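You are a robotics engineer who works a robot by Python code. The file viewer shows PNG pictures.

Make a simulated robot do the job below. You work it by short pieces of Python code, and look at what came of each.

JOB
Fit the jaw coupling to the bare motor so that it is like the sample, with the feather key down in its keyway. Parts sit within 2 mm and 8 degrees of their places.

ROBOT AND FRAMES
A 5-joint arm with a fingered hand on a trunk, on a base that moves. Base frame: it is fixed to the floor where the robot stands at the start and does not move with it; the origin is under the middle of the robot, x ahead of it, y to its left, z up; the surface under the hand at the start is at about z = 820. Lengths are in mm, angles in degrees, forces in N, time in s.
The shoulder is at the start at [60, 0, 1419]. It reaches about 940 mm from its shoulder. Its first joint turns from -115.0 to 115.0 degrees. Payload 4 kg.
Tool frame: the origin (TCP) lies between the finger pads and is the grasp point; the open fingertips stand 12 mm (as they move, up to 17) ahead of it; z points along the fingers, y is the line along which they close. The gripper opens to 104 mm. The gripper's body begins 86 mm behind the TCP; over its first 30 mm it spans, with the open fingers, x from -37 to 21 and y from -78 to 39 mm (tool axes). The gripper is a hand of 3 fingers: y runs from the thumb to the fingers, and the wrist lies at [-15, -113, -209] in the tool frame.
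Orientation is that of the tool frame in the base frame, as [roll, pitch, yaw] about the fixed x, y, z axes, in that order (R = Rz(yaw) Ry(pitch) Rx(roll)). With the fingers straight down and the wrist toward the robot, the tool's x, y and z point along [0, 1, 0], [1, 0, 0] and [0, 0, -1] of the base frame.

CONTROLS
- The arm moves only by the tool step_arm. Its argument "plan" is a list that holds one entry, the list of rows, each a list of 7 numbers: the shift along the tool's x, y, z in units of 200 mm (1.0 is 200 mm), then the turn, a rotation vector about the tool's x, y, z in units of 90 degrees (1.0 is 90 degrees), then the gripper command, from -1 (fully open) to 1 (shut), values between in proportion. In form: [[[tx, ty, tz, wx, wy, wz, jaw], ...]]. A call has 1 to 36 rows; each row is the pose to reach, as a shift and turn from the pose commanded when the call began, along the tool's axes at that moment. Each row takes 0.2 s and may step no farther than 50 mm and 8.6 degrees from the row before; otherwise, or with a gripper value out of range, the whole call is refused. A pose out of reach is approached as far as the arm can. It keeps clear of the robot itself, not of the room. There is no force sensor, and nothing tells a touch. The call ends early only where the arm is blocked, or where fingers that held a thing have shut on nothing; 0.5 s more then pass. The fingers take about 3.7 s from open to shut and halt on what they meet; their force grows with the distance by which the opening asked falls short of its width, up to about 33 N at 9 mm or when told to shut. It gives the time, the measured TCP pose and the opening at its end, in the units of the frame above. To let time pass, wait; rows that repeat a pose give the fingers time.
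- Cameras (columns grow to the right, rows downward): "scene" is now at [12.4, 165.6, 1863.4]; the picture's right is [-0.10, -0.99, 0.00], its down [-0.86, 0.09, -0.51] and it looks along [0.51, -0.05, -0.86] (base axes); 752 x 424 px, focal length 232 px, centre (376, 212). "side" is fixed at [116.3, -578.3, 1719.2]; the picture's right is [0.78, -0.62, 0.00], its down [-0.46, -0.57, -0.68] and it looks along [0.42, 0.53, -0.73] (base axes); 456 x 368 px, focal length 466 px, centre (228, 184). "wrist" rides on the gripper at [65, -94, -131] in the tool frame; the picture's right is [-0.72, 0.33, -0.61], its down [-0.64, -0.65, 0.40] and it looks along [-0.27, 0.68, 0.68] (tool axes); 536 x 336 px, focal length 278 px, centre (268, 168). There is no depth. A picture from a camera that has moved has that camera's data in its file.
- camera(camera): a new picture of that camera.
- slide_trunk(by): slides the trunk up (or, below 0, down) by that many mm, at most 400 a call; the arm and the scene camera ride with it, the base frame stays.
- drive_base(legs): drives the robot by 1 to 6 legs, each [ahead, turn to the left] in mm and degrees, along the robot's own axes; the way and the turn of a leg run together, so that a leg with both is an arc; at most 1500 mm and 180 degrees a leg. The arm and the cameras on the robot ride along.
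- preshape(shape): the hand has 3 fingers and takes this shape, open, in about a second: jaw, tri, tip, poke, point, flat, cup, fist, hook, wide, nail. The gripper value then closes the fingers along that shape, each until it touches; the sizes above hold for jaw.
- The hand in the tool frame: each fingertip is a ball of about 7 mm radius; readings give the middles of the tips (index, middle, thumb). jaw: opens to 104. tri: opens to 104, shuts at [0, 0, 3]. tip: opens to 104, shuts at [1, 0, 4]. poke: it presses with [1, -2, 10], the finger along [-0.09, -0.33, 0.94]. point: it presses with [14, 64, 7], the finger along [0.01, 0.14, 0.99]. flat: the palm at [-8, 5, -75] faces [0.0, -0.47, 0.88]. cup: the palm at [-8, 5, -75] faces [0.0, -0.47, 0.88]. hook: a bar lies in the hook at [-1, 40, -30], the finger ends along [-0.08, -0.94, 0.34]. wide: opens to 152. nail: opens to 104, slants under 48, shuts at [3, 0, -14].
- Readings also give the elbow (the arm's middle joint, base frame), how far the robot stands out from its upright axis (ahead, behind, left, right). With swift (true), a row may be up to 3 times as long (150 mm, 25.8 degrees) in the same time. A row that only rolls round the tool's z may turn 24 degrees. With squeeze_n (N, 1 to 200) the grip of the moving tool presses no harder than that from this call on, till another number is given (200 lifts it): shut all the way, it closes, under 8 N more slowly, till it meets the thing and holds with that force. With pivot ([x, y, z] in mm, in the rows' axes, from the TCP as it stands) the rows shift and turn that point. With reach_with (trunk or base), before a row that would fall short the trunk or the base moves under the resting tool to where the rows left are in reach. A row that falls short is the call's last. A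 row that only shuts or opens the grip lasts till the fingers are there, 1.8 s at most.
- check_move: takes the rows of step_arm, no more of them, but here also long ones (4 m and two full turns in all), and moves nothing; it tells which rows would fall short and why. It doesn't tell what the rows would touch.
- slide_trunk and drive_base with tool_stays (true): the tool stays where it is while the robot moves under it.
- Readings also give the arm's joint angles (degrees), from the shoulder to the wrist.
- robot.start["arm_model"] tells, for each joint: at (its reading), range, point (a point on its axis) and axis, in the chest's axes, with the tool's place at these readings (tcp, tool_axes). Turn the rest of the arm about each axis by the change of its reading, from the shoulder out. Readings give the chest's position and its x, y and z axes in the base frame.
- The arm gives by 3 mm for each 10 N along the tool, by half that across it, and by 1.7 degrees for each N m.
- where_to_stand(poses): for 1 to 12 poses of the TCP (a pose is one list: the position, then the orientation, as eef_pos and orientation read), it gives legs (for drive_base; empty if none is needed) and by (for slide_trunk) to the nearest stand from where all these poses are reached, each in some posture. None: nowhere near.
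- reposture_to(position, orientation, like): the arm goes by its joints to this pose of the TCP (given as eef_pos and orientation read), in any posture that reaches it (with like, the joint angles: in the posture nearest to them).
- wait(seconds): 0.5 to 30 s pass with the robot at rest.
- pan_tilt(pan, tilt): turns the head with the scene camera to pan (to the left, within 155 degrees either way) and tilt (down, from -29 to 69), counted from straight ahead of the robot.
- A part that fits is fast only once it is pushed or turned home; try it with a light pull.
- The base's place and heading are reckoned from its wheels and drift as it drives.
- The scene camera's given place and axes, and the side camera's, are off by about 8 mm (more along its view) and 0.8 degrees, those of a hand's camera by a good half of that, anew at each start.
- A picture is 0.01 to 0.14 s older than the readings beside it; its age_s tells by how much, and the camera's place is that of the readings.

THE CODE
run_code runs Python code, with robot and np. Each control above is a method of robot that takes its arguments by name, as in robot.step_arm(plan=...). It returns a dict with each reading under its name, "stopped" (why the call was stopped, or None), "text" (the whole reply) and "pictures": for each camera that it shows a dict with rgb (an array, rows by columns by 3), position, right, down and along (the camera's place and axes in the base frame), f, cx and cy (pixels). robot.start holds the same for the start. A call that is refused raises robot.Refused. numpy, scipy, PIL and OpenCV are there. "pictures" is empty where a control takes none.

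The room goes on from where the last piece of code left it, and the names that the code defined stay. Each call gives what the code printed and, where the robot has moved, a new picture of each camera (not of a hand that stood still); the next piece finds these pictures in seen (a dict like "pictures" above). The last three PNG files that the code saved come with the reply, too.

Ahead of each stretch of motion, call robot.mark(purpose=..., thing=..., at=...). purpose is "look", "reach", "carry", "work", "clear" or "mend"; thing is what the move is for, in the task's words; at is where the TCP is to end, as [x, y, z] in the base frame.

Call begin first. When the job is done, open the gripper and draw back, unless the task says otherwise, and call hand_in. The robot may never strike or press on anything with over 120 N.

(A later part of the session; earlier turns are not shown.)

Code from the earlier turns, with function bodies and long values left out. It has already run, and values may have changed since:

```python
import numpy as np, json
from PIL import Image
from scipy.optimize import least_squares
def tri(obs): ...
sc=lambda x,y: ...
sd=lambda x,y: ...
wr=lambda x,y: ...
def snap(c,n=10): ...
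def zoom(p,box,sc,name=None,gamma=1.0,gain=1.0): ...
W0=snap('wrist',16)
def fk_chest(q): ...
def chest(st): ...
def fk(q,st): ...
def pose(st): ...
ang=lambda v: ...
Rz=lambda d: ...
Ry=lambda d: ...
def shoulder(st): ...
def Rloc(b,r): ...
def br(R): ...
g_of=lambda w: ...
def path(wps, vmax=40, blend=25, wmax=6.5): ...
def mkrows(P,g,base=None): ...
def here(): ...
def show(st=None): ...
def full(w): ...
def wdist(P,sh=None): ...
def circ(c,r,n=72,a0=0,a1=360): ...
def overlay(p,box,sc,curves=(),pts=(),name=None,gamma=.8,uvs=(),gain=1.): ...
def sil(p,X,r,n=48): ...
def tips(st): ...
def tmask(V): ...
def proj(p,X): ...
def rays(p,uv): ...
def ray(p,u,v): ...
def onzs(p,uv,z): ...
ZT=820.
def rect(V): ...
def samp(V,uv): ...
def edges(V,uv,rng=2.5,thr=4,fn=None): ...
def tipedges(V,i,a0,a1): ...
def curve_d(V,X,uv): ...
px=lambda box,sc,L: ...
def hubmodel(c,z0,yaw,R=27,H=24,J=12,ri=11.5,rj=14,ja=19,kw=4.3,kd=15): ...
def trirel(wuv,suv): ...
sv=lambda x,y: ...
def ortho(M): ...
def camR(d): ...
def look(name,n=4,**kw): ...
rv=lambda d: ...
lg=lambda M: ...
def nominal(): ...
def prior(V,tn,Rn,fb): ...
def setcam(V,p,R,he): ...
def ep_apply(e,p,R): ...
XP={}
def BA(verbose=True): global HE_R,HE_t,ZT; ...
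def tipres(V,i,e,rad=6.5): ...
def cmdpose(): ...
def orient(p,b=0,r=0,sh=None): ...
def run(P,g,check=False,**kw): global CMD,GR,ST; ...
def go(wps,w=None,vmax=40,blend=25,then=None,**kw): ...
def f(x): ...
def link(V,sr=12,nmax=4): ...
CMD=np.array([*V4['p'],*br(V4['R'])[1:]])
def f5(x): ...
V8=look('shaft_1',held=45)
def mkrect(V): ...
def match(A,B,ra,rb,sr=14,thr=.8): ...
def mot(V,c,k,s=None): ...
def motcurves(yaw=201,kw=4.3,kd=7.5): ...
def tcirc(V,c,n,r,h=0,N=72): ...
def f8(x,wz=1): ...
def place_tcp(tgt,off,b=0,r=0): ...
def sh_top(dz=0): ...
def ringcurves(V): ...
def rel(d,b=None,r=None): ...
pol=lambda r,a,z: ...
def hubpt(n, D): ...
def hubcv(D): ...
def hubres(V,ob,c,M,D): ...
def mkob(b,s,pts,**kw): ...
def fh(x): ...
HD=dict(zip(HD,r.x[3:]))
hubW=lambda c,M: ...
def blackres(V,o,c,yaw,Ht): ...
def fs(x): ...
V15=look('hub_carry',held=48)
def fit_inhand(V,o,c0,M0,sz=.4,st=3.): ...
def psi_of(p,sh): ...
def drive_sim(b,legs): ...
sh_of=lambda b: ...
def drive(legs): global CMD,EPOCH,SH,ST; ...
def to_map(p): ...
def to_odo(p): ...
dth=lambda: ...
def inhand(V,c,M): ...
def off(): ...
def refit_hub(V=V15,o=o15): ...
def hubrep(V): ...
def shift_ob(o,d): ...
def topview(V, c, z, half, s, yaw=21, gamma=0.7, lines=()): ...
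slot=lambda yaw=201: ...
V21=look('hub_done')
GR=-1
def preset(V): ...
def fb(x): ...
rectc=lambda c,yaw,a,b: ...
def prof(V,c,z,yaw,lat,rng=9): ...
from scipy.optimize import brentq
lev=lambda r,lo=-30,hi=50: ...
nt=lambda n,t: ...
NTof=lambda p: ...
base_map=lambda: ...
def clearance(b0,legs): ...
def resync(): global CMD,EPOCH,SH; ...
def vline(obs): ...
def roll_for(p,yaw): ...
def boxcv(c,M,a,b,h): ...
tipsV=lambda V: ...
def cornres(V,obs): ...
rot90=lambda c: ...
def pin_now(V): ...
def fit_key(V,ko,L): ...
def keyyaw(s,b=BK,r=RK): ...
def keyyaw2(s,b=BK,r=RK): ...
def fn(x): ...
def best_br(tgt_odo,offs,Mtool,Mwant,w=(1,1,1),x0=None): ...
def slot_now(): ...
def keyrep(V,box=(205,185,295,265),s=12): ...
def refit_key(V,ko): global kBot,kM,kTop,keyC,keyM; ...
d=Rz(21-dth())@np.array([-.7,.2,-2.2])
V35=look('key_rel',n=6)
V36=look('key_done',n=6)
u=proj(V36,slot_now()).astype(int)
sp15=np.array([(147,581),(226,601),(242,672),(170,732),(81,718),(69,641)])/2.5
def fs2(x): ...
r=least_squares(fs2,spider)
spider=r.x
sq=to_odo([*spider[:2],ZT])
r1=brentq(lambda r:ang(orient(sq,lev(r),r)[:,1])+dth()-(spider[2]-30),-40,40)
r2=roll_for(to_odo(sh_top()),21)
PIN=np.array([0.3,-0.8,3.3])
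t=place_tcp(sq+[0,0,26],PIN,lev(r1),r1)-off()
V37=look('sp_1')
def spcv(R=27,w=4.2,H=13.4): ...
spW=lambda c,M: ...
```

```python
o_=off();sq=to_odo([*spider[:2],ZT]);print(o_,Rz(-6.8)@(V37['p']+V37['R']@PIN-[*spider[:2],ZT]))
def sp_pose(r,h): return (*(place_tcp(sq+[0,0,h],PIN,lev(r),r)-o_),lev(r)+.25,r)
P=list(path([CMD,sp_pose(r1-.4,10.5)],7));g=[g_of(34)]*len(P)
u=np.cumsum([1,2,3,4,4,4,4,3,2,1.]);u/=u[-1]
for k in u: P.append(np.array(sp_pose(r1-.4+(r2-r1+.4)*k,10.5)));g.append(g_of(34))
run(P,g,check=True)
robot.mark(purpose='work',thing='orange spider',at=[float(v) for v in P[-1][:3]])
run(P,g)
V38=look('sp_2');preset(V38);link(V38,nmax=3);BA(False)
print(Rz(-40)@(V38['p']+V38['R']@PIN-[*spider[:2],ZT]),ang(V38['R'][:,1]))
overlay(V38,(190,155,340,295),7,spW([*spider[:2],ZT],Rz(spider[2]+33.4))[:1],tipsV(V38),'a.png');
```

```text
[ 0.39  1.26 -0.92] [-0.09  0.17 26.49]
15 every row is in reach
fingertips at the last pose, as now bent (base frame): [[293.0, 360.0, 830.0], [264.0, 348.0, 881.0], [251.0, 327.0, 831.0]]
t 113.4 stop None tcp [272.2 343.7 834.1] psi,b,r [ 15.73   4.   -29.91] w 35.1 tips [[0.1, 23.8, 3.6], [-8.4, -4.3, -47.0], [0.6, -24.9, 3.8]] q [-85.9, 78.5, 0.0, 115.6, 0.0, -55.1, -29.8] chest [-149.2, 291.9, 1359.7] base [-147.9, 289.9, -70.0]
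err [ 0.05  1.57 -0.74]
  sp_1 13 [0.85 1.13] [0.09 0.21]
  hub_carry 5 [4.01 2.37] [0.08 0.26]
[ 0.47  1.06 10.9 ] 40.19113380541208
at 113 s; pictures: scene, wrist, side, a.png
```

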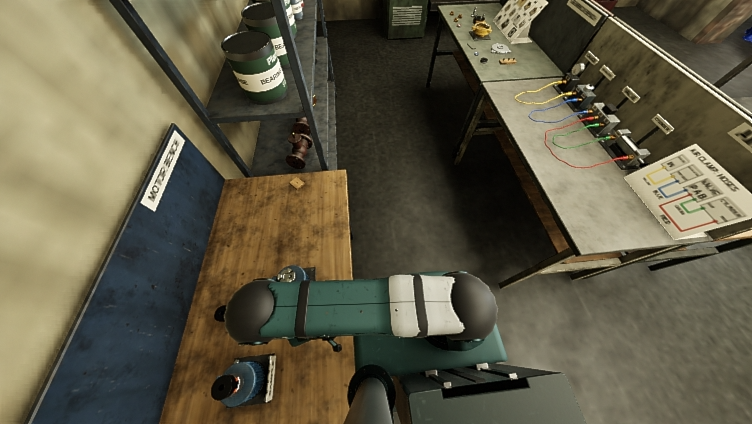

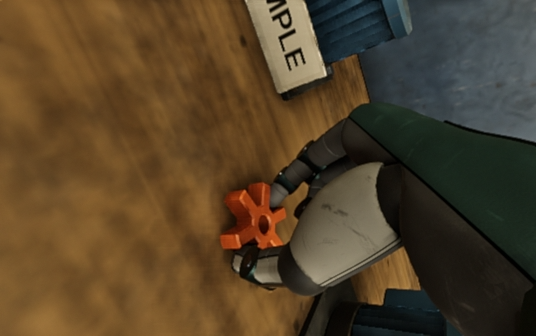

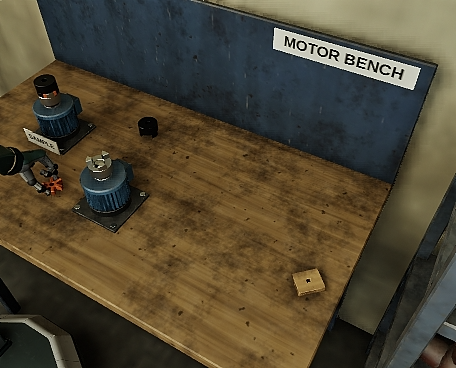

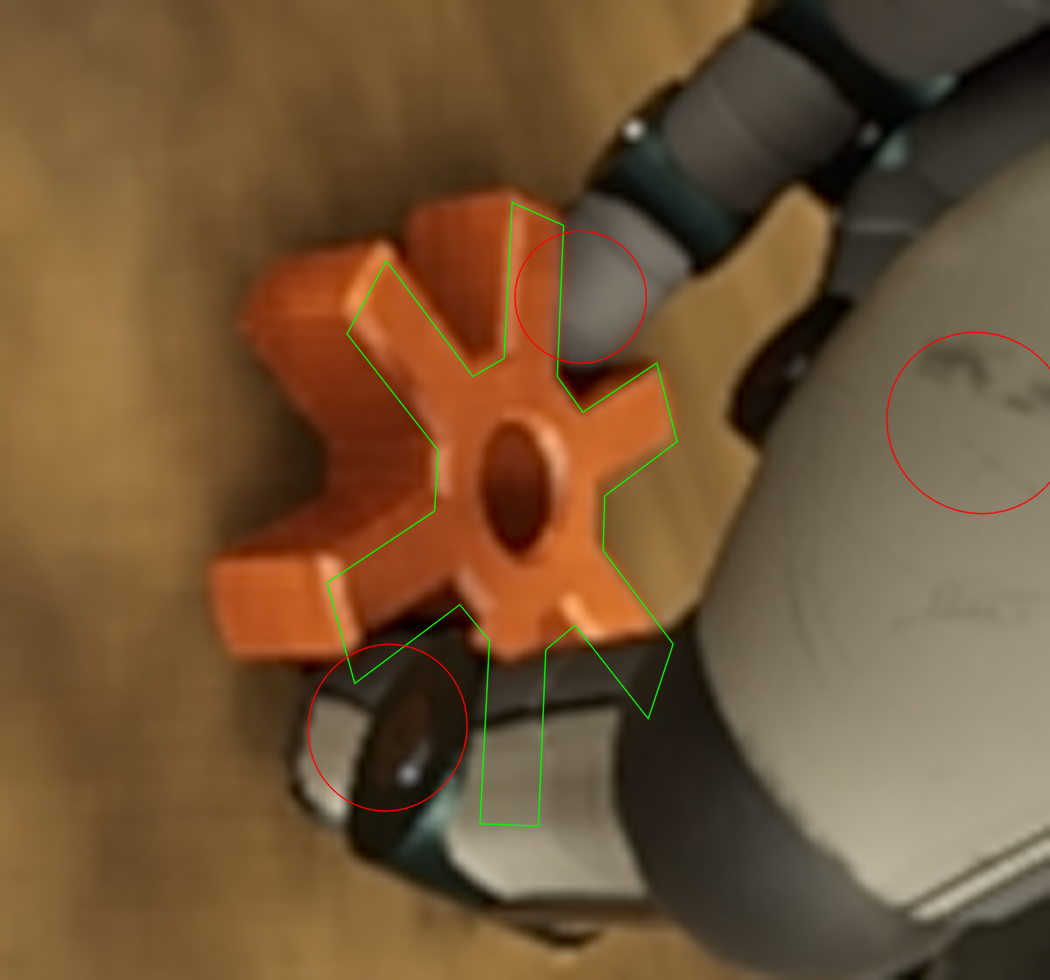

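```python
go([],then=[0,0],squeeze_n=6)
V39=look('sp_grip');preset(V39)
robot.mark(purpose='carry',thing='orange spider',at=[362,200,988])
go([rel([0,0,24])],vmax=8)
V40=look('sp_up',held=42);preset(V40);link(V39,nmax=2);link(V40,nmax=3);BA(False)
zoom(V39,(210,170,310,280),10,'a.png',.8);zoom(V40,(210,170,310,280),10,'b.png',.8);
```

```text
t 114.9 stop None tcp [272.2 343.8 834.1] psi,b,r [ 15.81   4.05 -29.72] w 25.7 tips [[-0.1, 19.1, 4.0], [-8.7, -4.4, -53.0], [-1.0, -20.1, 2.9]] q [-86.0, 78.5, 0.0, 115.6, 0.0, -55.1, -29.7] chest [-149.1, 291.9, 1359.7] base [-147.9, 289.9, -70.0]
err [ 0.05  1.67 -0.74]
t 116.3 stop None tcp [272.7 344.7 857.3] psi,b,r [ 15.81   4.05 -29.72] w 25.8 tips [[-0.1, 19.1, 4.0], [-9.8, -2.2, -58.2], [-1.0, -20.1, 2.9]] q [-85.9, 74.6, 0.0, 118.8, 0.0, -54.4, -29.8] chest [-149.2, 291.9, 1359.7] base [-147.9, 289.9, -70.0]
err [ 0.55  2.57 -1.54]
  sp_2 20 [ 0.21 -0.2 ] [0.12 0.14]
  sp_1 13 [1.22 1.03] [0.15 0.16]
  sp_grip 19 [-0.6  -1.34] [0.34 0.28]
  sp_2 19 [-0.27 -1.56] [0.23 0.18]
  sp_1 16 [ 0.45 -0.42] [0.23 0.23]
at 116 s; pictures: scene, wrist, side, a.png, b.png
```

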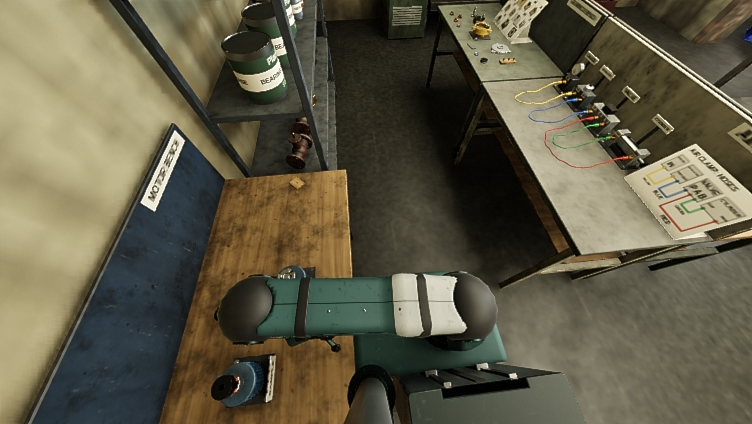

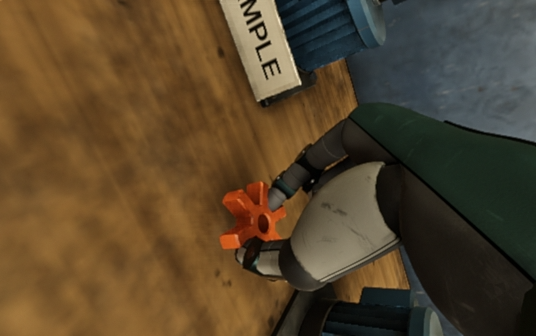

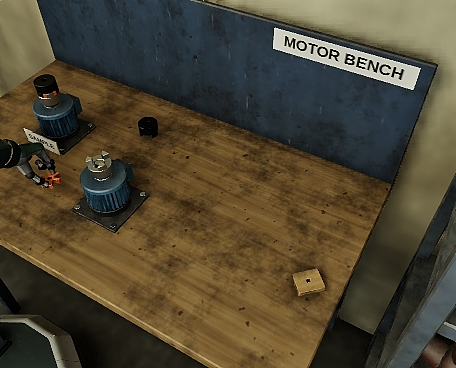

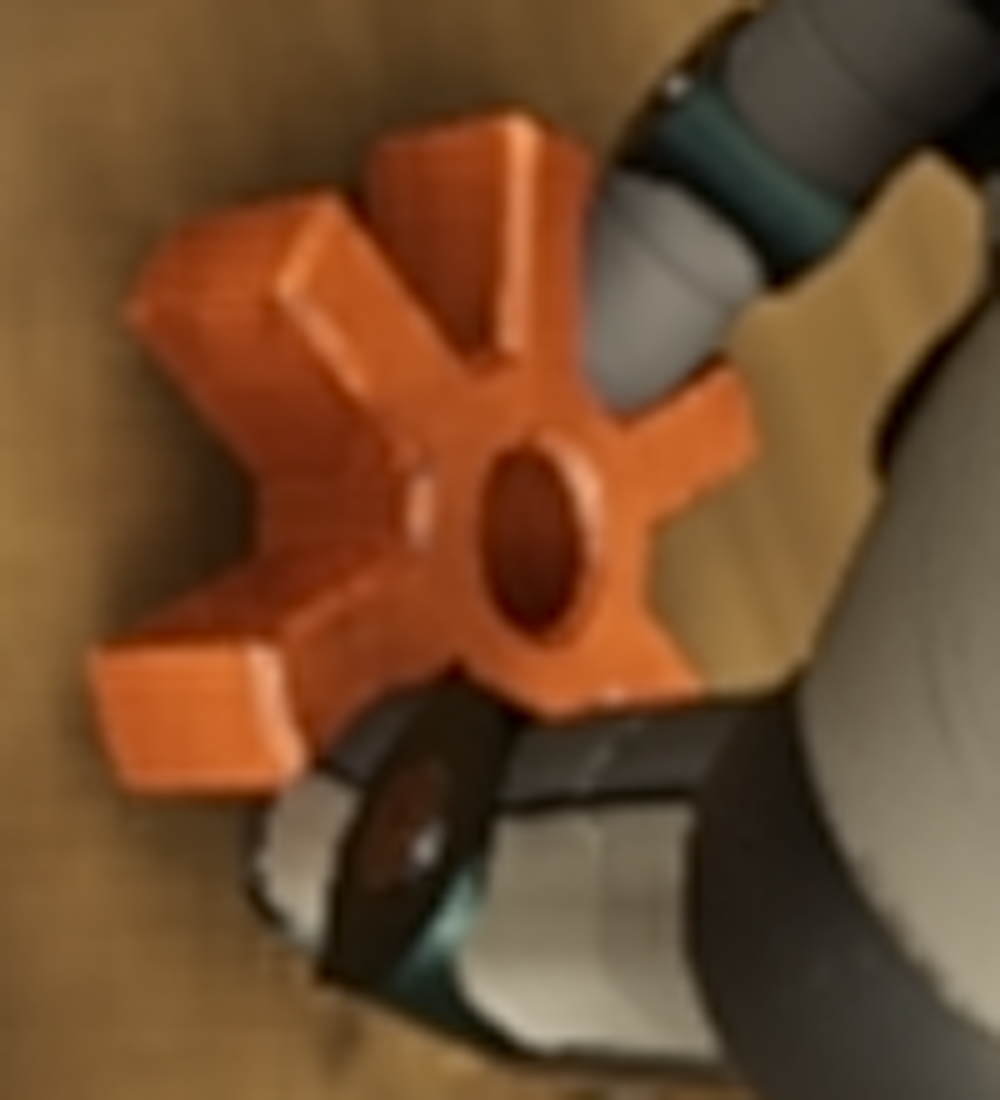

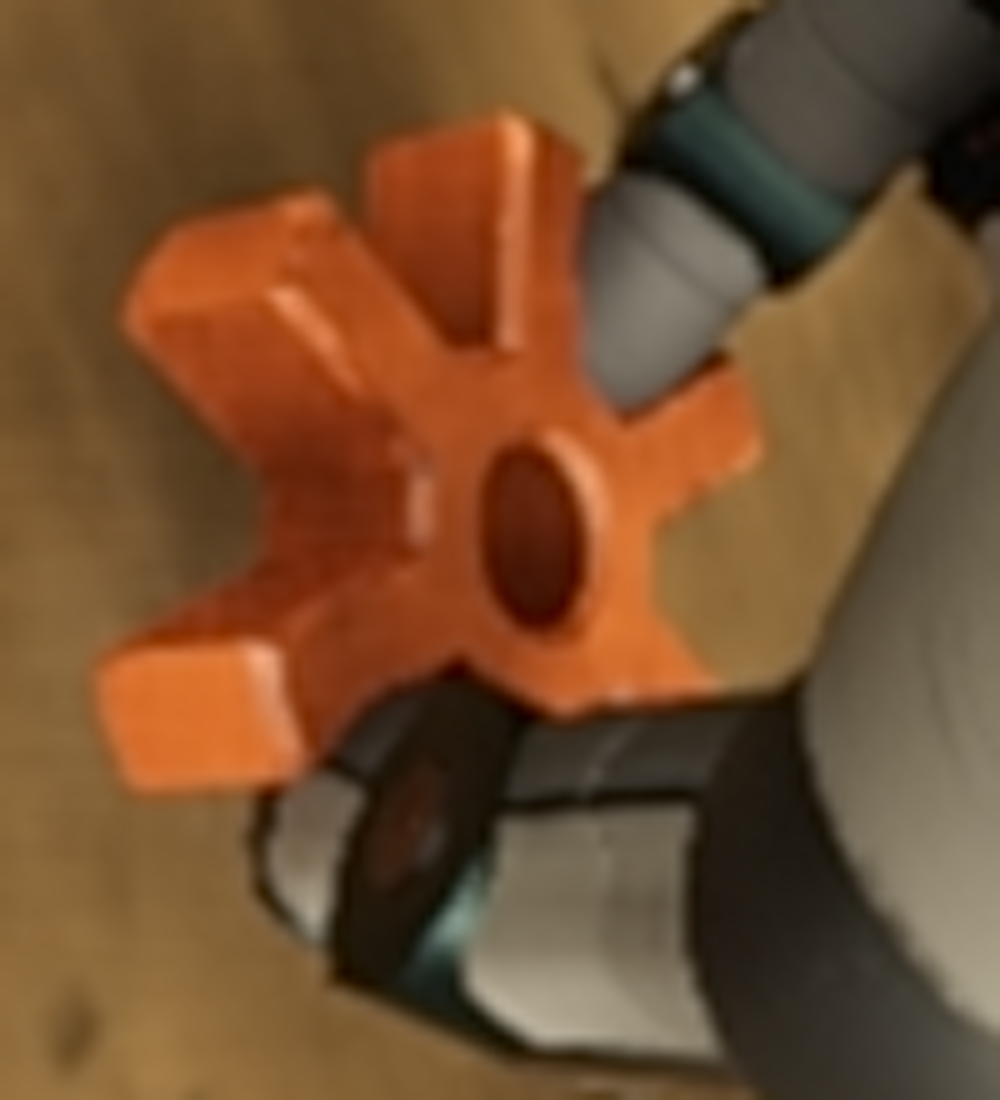

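```python
SK=[(30,1,1),(30,-1,1),(30,1,0),(90,-1,1),(90,1,1),(90,1,0),(90,-1,0),(150,-1,1),(150,1,1),(150,-1,0),(150,1,0),(-30,1,1),(-30,-1,1)]
s39=px((210,170),10,[(515,105),(592,160),(370,145),(335,188),(277,287),(125,318),(185,215),(262,645),(298,785),(88,655),(120,795),(735,358),(762,462)])
s40=px((210,170),10,[(510,105),(585,160),(366,147),(325,185),(270,287),(120,322),(178,218),(262,643),(300,783),(92,657),(128,797),(733,355),(765,460)])
sppts=lambda R,w,H:np.array([Rz(a)@[R,s*w,H*t] for a,s,t in SK])
r=least_squares(lambda x:(proj(V39,sppts(*x[3:])@Rz(x[2]).T+[x[0],x[1],ZT])-s39).ravel(),[266,351,40,27,4.2,13.5]);print(r.x,r.fun.std());SD=r.x[3:];x39=r.x.copy()
def refit_sp(V,uv,idx=slice(None)):
    global spC,spM
    r=least_squares(lambda x:(proj(V39,sppts(*SD)@Rz(x[2]).T+[x[0],x[1],ZT])-s39).ravel(),x39[:3])
    c0=V39['R'].T@([*r.x[:2],ZT]-V39['p']);M0=V39['R'].T@Rz(r.x[2])
    def fn(x):
        M=M0@rv(x[3:]);c=c0+M0@x[:3];cw,Mw=inhand(V,c,M)
        return np.r_[(proj(V,sppts(*SD)[idx]@Mw.T+cw)-uv).ravel()/.45,x[2]/.3,x[3:5]/2.]
    r=least_squares(fn,np.zeros(6));spC=c0+M0@r.x[:3];spM=M0@rv(r.x[3:]);print('spider shift',r.x,round(r.fun.std(),2))
refit_sp(V40,s40)
zoom(V21,(115,180,215,290),10,'a.png',.7)
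bb,rr=best_br(to_odo(sh_top(14)),spC,spM,Rz(21),w=np.array([1,1,3]))
```

```text
[267.61 352.87  39.32  27.27   4.18  12.87] 0.5400328123021396
spider shift [-0.09 -0.44  0.2  -2.32  1.52 -0.29] 0.99
b,r [  4.4  -31.02] ang err [-3.28  1.51 -0.31]
at 116 s; pictures: a.png
```

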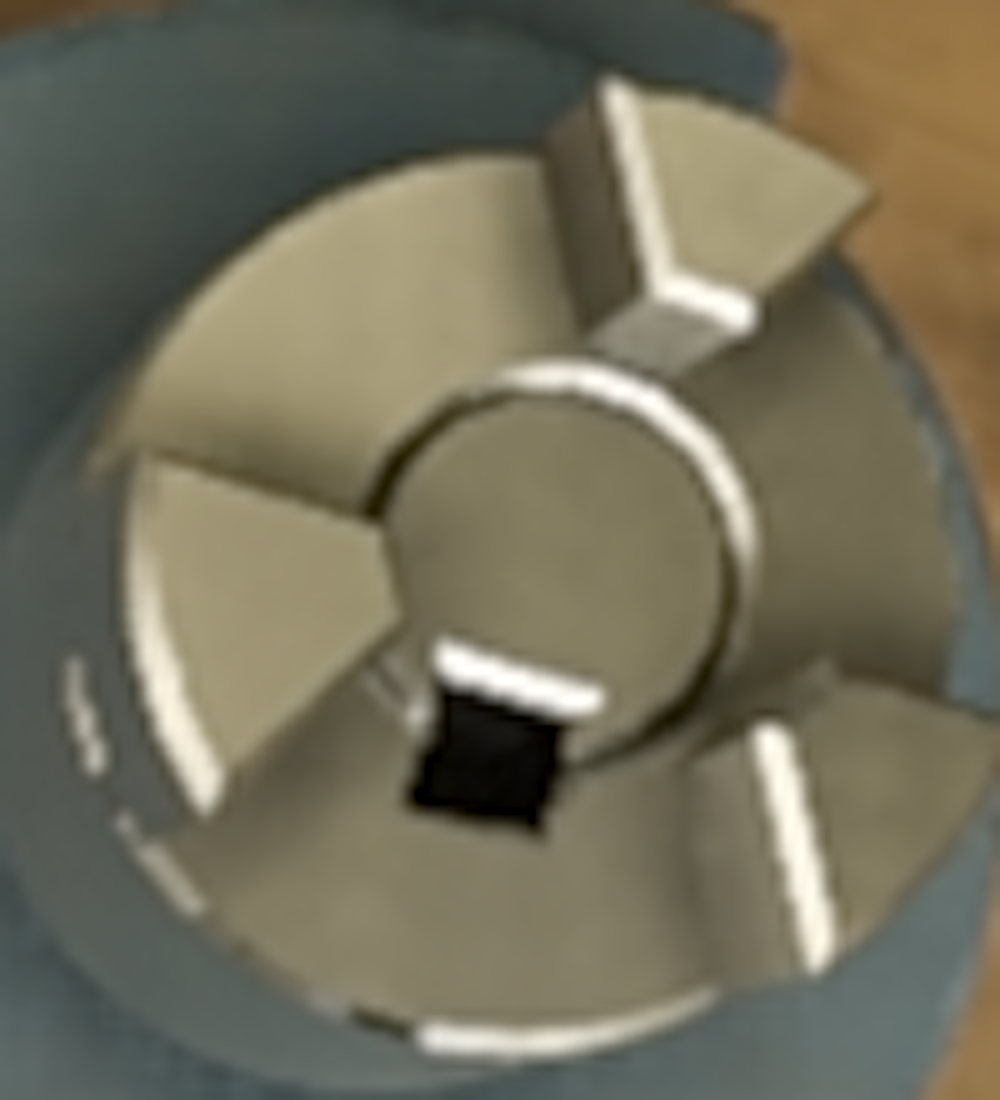

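```python
o21=mkob((115,180),10,{'Fo+':(607,75),'Fo-':(885,190),'Fi+':(658,290),'Fi-':(752,322),'Lo-':(140,452),'Lo+':(207,812),'Li-':(382,522),'Li+':(407,618),'Ro-':(818,975),'Ri-':(765,725),'Ri+':(835,665),'Ko-':(402,808),'Ko+':(546,840)},top=[(470,152),(320,190),(190,320),(900,370),(950,520),(500,1055),(680,1020)])
def fit_hub_on():
    global hubP,hubYaw
    r=least_squares(lambda x:hubres(V21,o21,np.array([x[0],x[1],XP['zs']-HD['H']-.1]),Rz(x[2]),dict(HD,J=x[3])),[358,209,201,14]);hubP=np.array([r.x[0],r.x[1],XP['zs']-.1]);hubYaw=r.x[2];return r
r=fit_hub_on();print(r.x,sh_top(),r.fun.std())
bb,rr=best_br(to_odo(sh_top(14)),spC,spM,Rz(hubYaw-180),w=np.array([1,1,3]))
t=place_tcp(to_odo(hubP+[0,0,14.2+5]),spC,bb,rr)-np.array([0,2.3,-1.2])
go([(CMD[0]+2,CMD[1]-6,985,bb+.3,rr),(t[0]-6,t[1]+12,t[2]+22,bb+.3,rr-.2),(*t,bb+.3,rr-.2)],vmax=28,blend=22)
V41=look('sp_over',held=42);preset(V41);link(V41,nmax=2);BA(False);fit_hub_on();refit_sp(V40,s40)
def spW(c,M): return [X@Rz(30).T@M.T+c for X in spcv(*SD)]
def sprep(V,box=(195,165,305,280),s=10):
    c,M=inhand(V,spC,spM);e=Rz(-21)@(c-hubP-[0,0,14.2]);print('spider bottom - jaw tops (in, left, up)',e,'ang',lg(Rz(hubYaw-180).T@M))
    overlay(V,box,s,spW(c,M)+hubW(hubP-[0,0,HD['H']],Rz(hubYaw))[4:],[],'a.png',.7);zoom(V,box,s,'b.png',.7);return e
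e=sprep(V41)
```

```text
[357.65 209.61 201.6   13.98] [357.75 209.75 964.13] 0.5859129884420121
b,r [  4.34 -31.68] ang err [-3.66  1.74 -0.35]
t 119.2 stop None tcp [361.1 200.1 997.6] psi,b,r [ -3.19   4.28 -31.22] w 25.8 tips [[-0.1, 19.1, 4.0], [-9.8, -2.2, -58.2], [-1.0, -20.1, 2.9]] q [-66.8, 50.4, 0.0, 122.7, 0.0, -34.5, -31.2] chest [-149.1, 291.7, 1359.7] base [-147.9, 289.9, -70.0]
err [ 1.06  1.69 -1.2 ]
  key_done 80 [-1.86 -0.23] [0.53 0.19]
  hub_over 75 [ 4.85 -8.37] [1.25 0.8 ]
  side 26 [-1.25 -1.34] [0.71 0.35]
spider shift [-0.09 -0.44  0.21 -2.31  1.52 -0.29] 0.99
spider bottom - jaw tops (in, left, up) [1.27 0.19 4.55] ang [-3.37  1.8  -0.52]
at 119 s; pictures: scene, wrist, side, a.png, b.png
```

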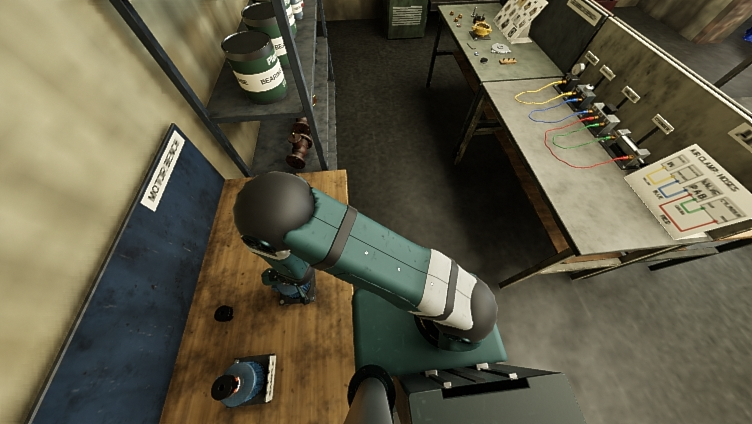

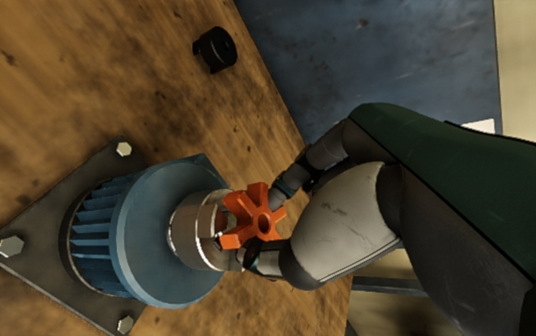

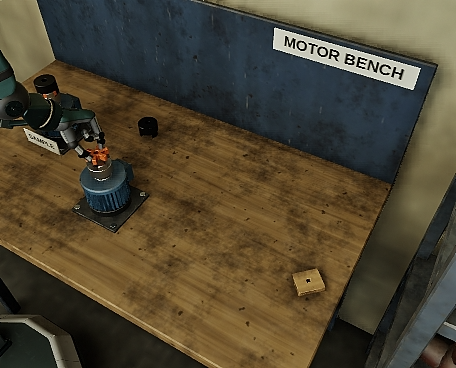

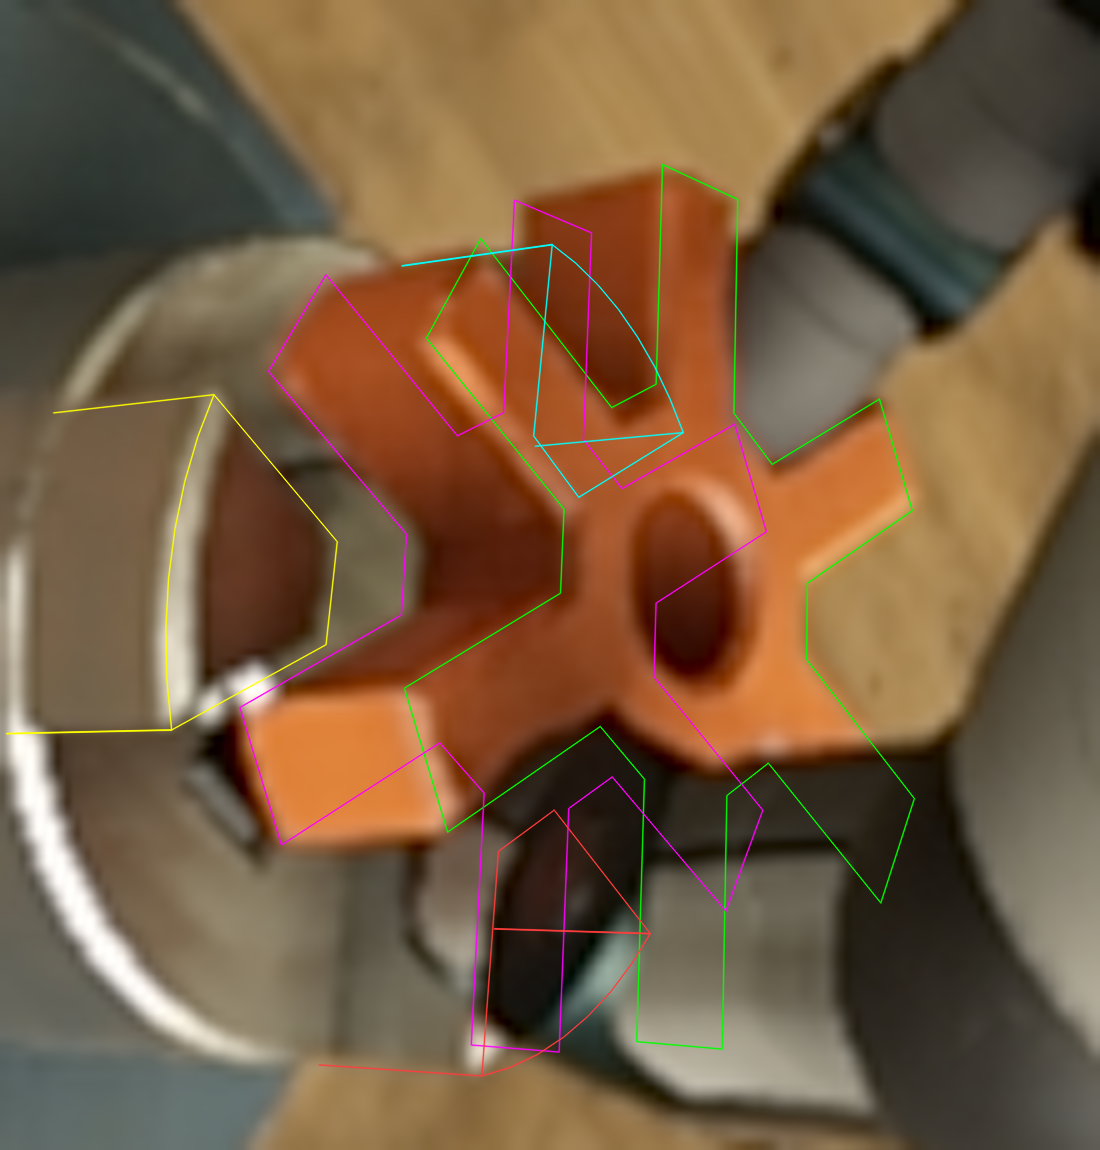

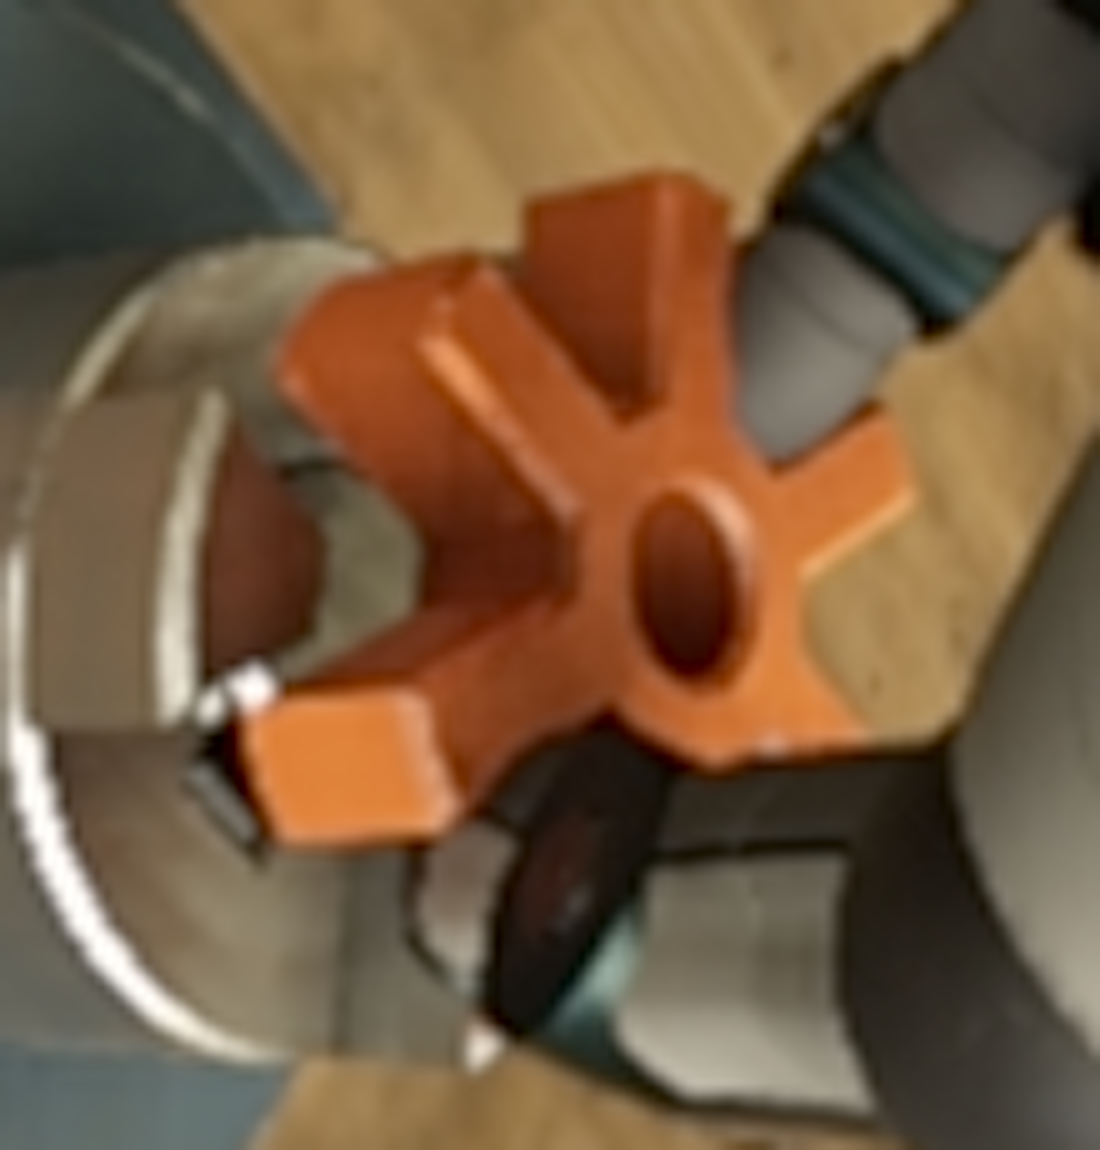

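```python
s41=px((195,165),10,[(660,167),(733,203),(522,203),(478,250),(422,343),(274,378),(325,282),(412,692),(455,833),(240,708),(280,850),(882,403),(918,505)])
refit_sp(V41,s41);e=sprep(V41)
d=Rz(21-dth())@(np.array([0,0,1.2])-e)
run([rel([d[0]*.7,d[1]*.7,d[2]*.3]),rel([d[0],d[1],d[2]*.7]),rel(d)],GR)
V42=look('sp_over2',held=42);preset(V42);link(V42,nmax=1);BA(False);fit_hub_on();refit_sp(V41,s41);e=sprep(V42)
```

```text
spider shift [ 0.31 -1.14 -0.1  -2.88  1.43  0.01] 0.81
spider bottom - jaw tops (in, left, up) [ 1.67 -0.51  4.25] ang [-3.94  1.72 -0.22]
t 120.2 stop None tcp [358.3 200.8 994.3] psi,b,r [ -3.19   4.32 -31.36] w 25.8 tips [[-0.1, 19.1, 4.0], [-9.8, -2.2, -58.2], [-1.0, -20.1, 2.9]] q [-66.7, 50.8, 0.0, 123.0, 0.0, -35.1, -31.3] chest [-149.2, 291.9, 1359.7] base [-147.9, 289.9, -70.0]
err [ 0.    2.49 -1.44]
  sp_over 79 [ 2.79 -1.92] [0.77 0.67]
  side 23 [ 2.27 -3.91] [0.31 0.4 ]
spider shift [ 0.31 -1.14 -0.1  -2.88  1.43  0.01] 0.81
spider bottom - jaw tops (in, left, up) [-1.24 -0.42  1.89] ang [-3.99  1.56 -0.34]
at 120 s; pictures: scene, wrist, side, a.png, b.png
```

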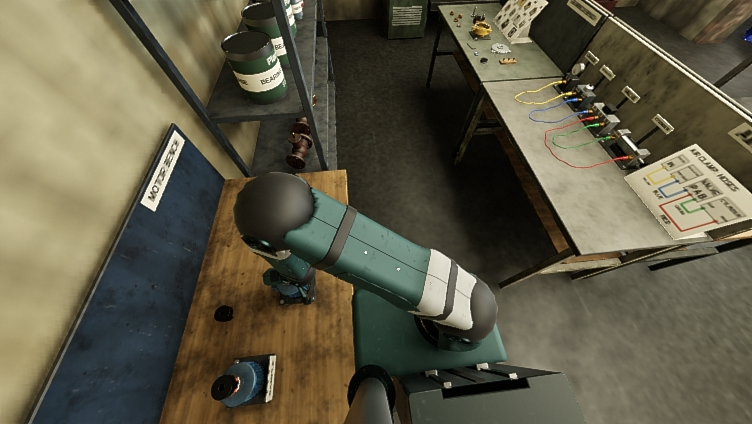

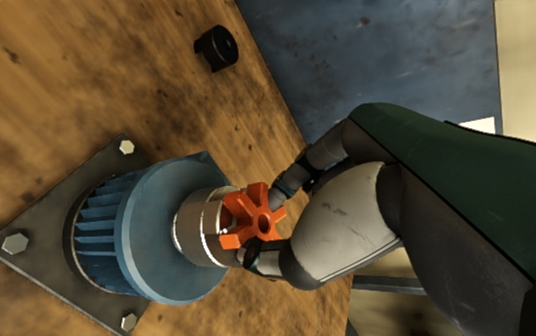

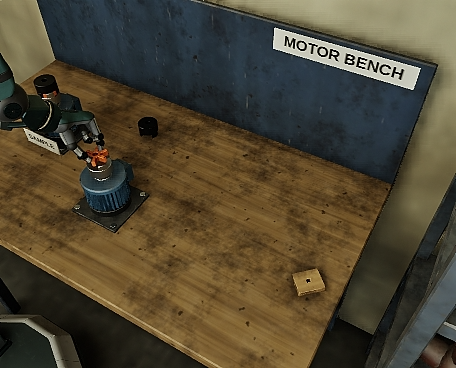

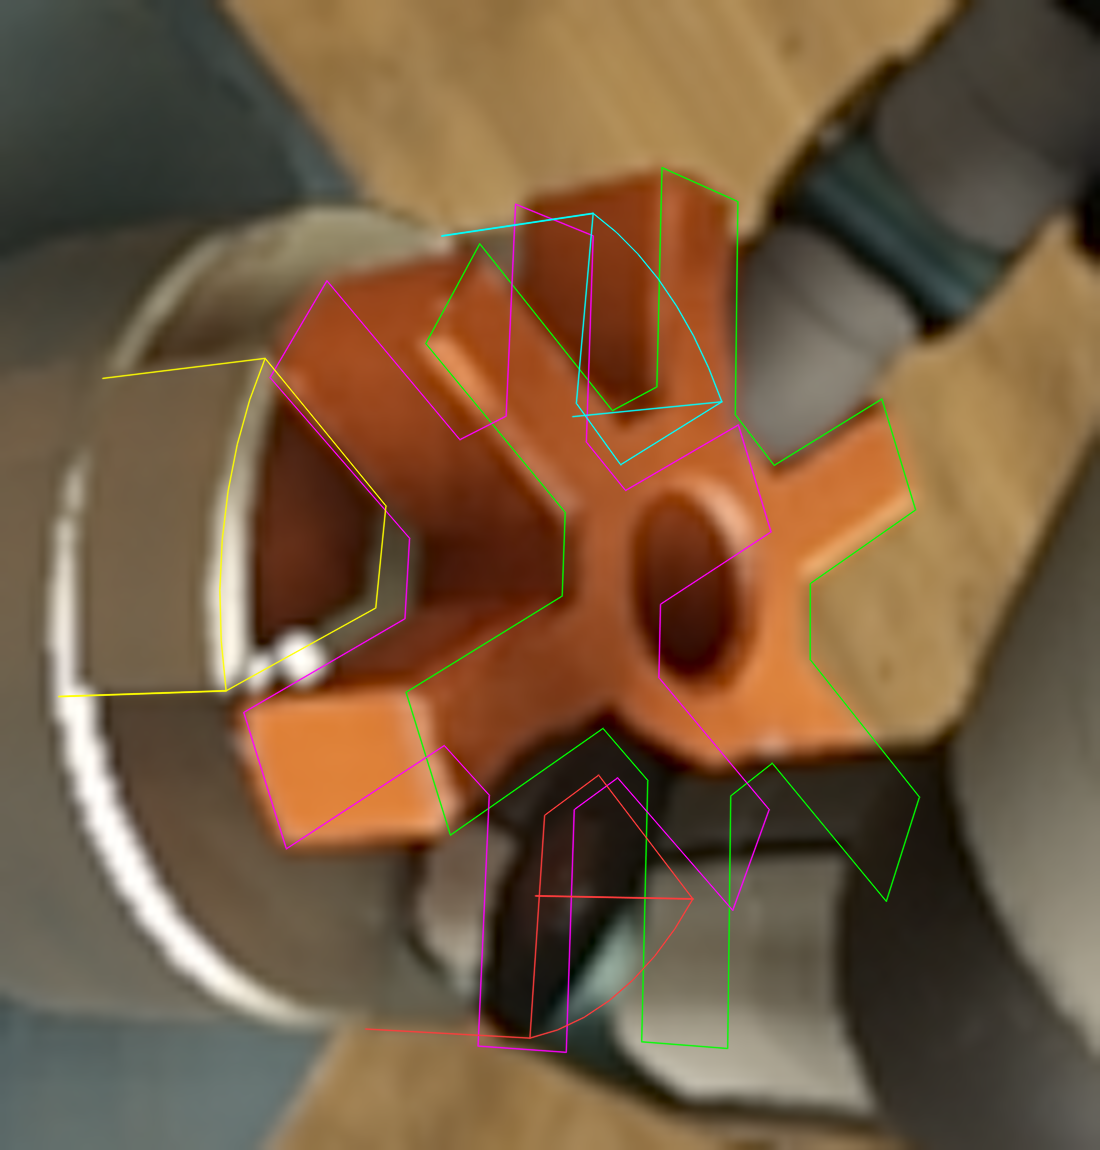

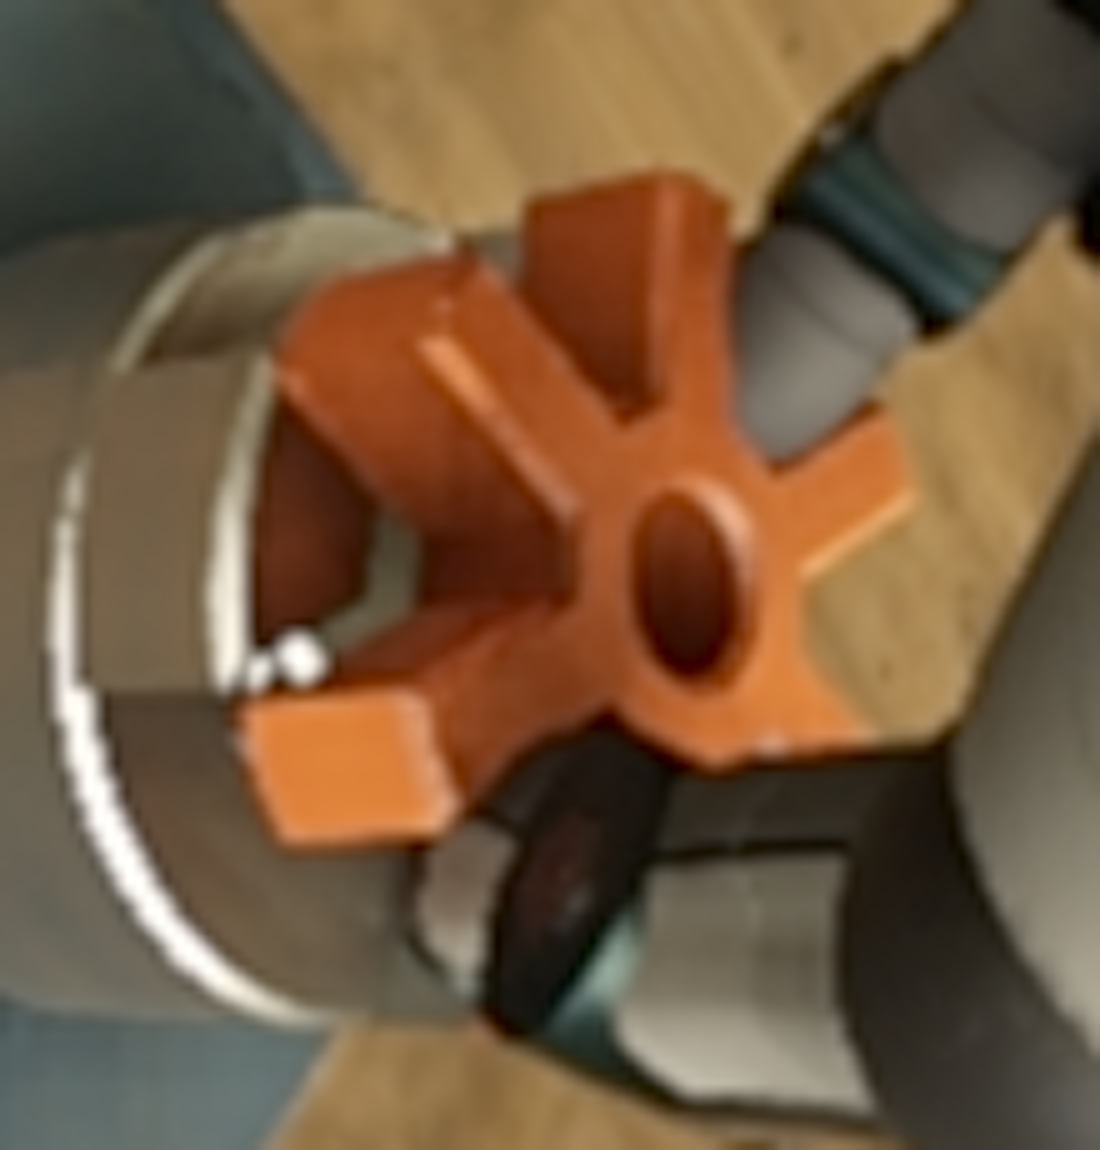

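```python
d=Rz(21-dth())@np.array([.9,.4,-.5])
run([rel(d*.5),rel(d)],GR)
V43=look('sp_over3',held=42);preset(V43);link(V43,nmax=1);BA(False);fit_hub_on();refit_sp(V41,s41);e=sprep(V43)
```

```text
t 120.8 stop None tcp [357.9 200.5 993.5] psi,b,r [ -3.19   4.32 -31.36] w 25.8 tips [[-0.1, 19.1, 4.0], [-9.8, -2.2, -58.2], [-1.0, -20.1, 2.9]] q [-66.7, 51.0, 0.0, 122.8, 0.0, -35.2, -31.3] chest [-149.1, 291.9, 1359.7] base [-147.9, 289.9, -70.0]
err [-1.1   1.5  -1.74]
  sp_over2 79 [0.79 0.61] [0.07 0.05]
  side 24 [ 3.09 -3.3 ] [0.29 0.41]
spider shift [ 0.31 -1.14 -0.11 -2.88  1.43  0.01] 0.81
spider bottom - jaw tops (in, left, up) [-0.74 -0.3   0.84] ang [-4.01  1.53 -0.35]
at 121 s; pictures: scene, wrist, side, a.png, b.png
```

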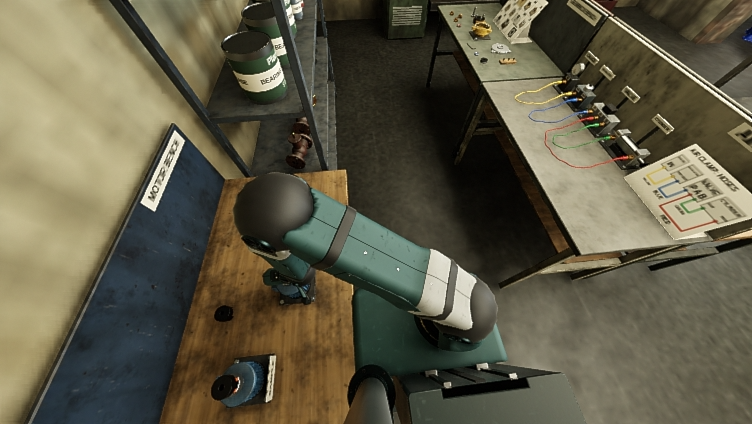

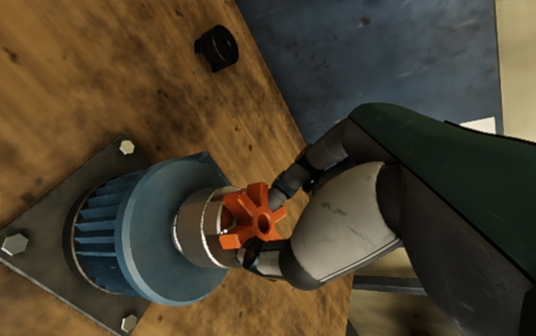

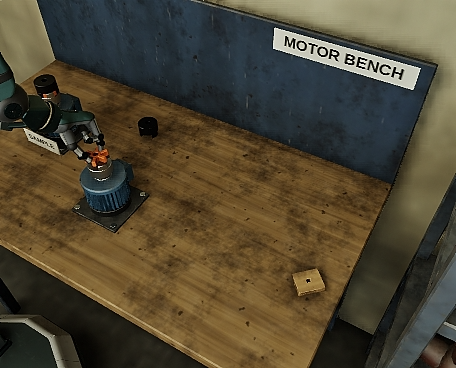

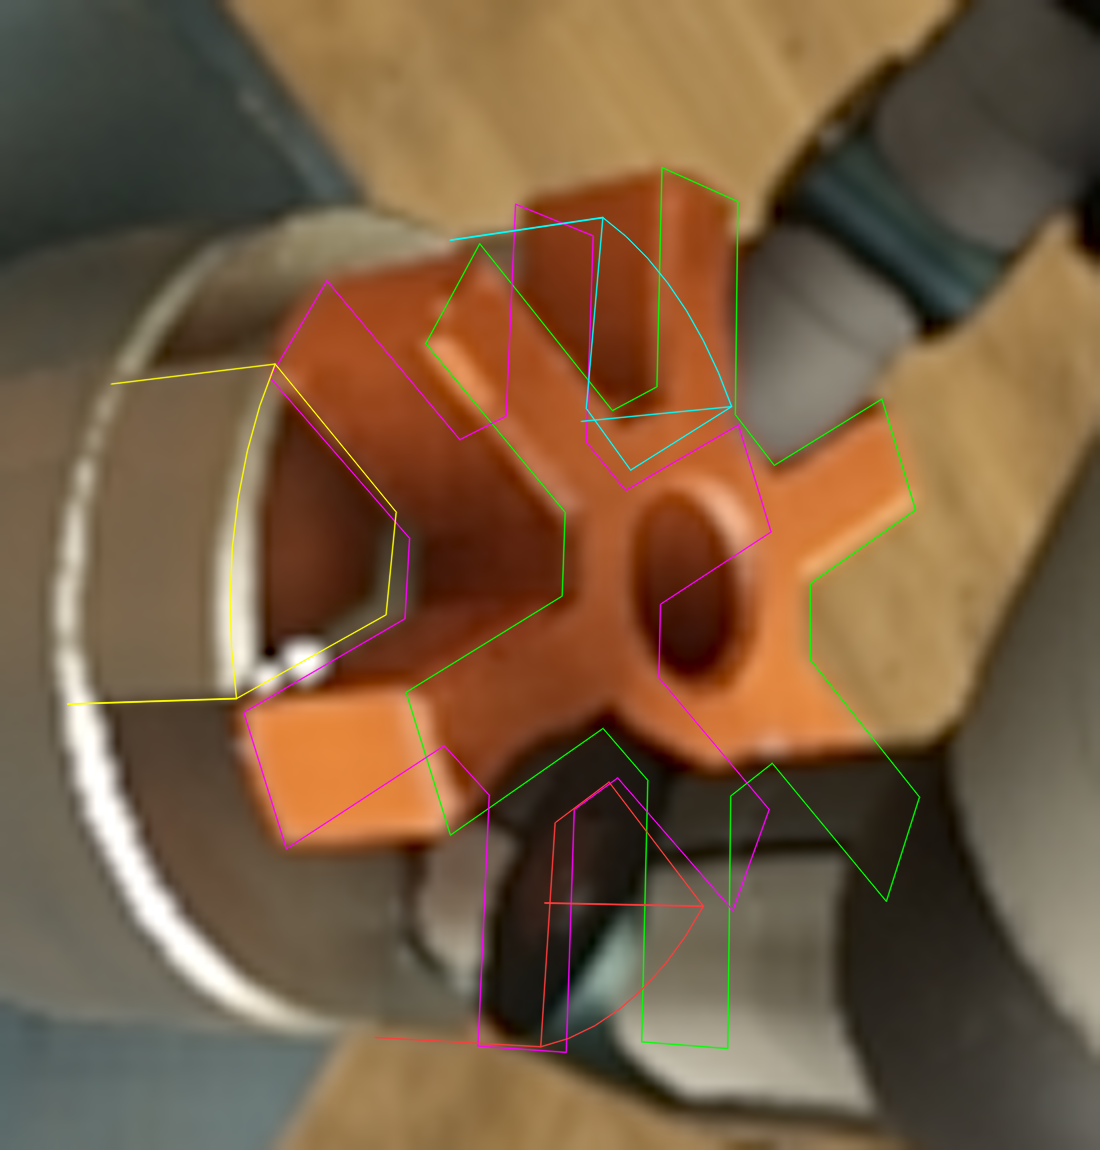

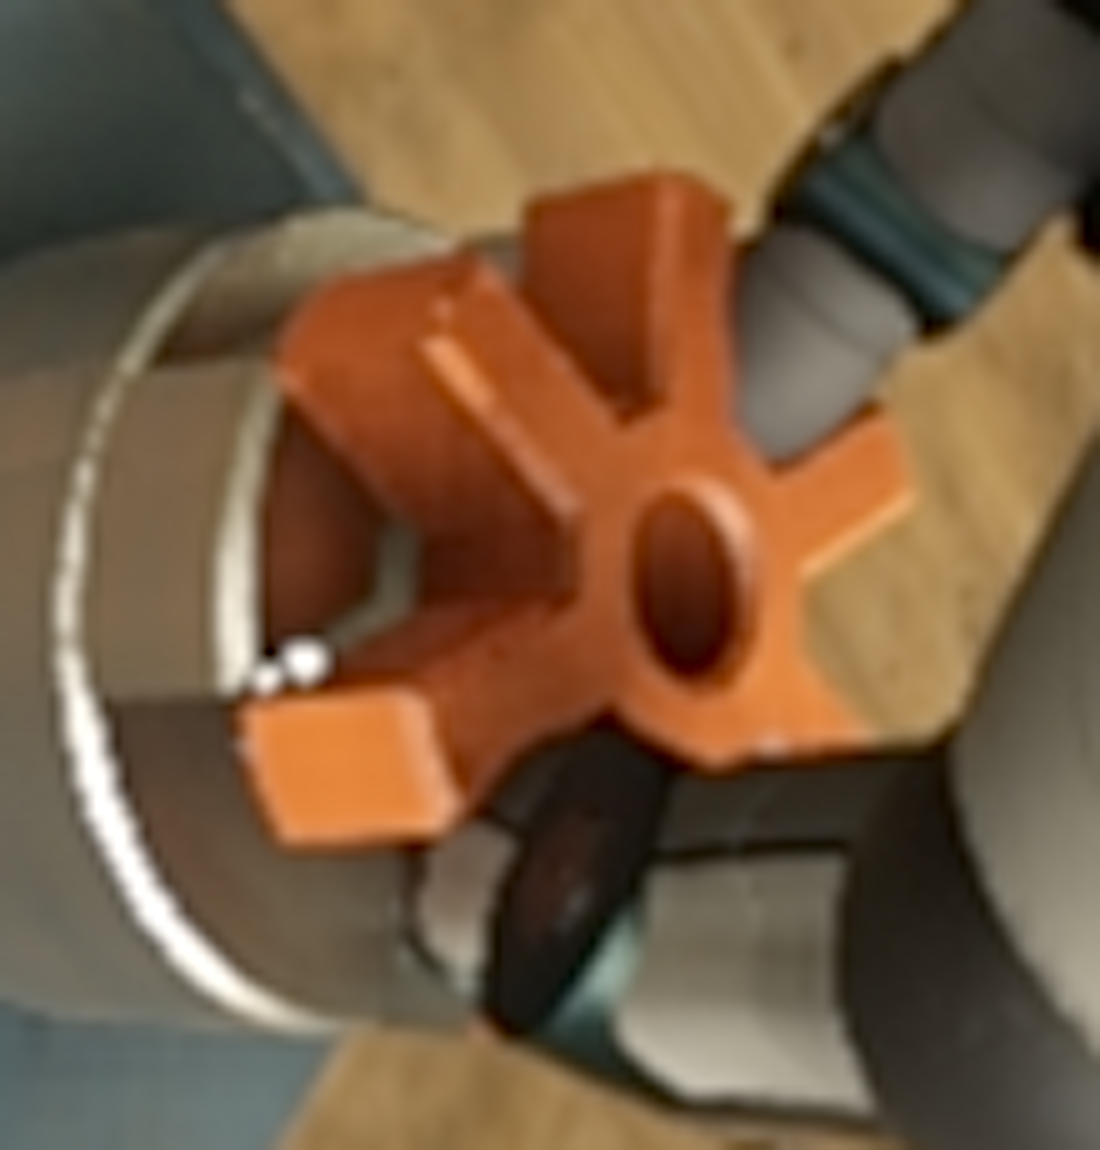

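```python
d=Rz(21-dth())@np.array([.45,.25,-4.2])
run([rel([d[0],d[1],-.2]),rel([d[0],d[1],-1]),rel([d[0],d[1],-2]),rel([d[0],d[1],-3.2]),rel(d)],GR)
V44=look('sp_in',held=42);preset(V44);link(V44,nmax=1);BA(False);fit_hub_on();refit_sp(V41,s41);e=sprep(V44)
```

```text
t 121.9 stop None tcp [360.5 201.3 990.5] psi,b,r [ -3.26   4.58 -31.18] w 26.2 tips [[-0.1, 19.1, 4.0], [-9.8, -2.2, -58.2], [-1.0, -20.1, 2.9]] q [-66.8, 51.6, 0.0, 122.3, 0.0, -35.4, -31.2] chest [-149.6, 291.9, 1359.8] base [-147.9, 289.9, -70.0]
err [ 1.16  1.91 -0.54]
  sp_over2 77 [-1.75  0.81] [0.47 0.58]
  side 22 [-0.05 -2.41] [0.54 0.17]
spider shift [ 0.31 -1.14 -0.11 -2.88  1.44  0.01] 0.81
spider bottom - jaw tops (in, left, up) [ 1.3  -0.39 -2.31] ang [-4.01  1.41 -0.32]
at 122 s; pictures: scene, wrist, side, a.png, b.png
```

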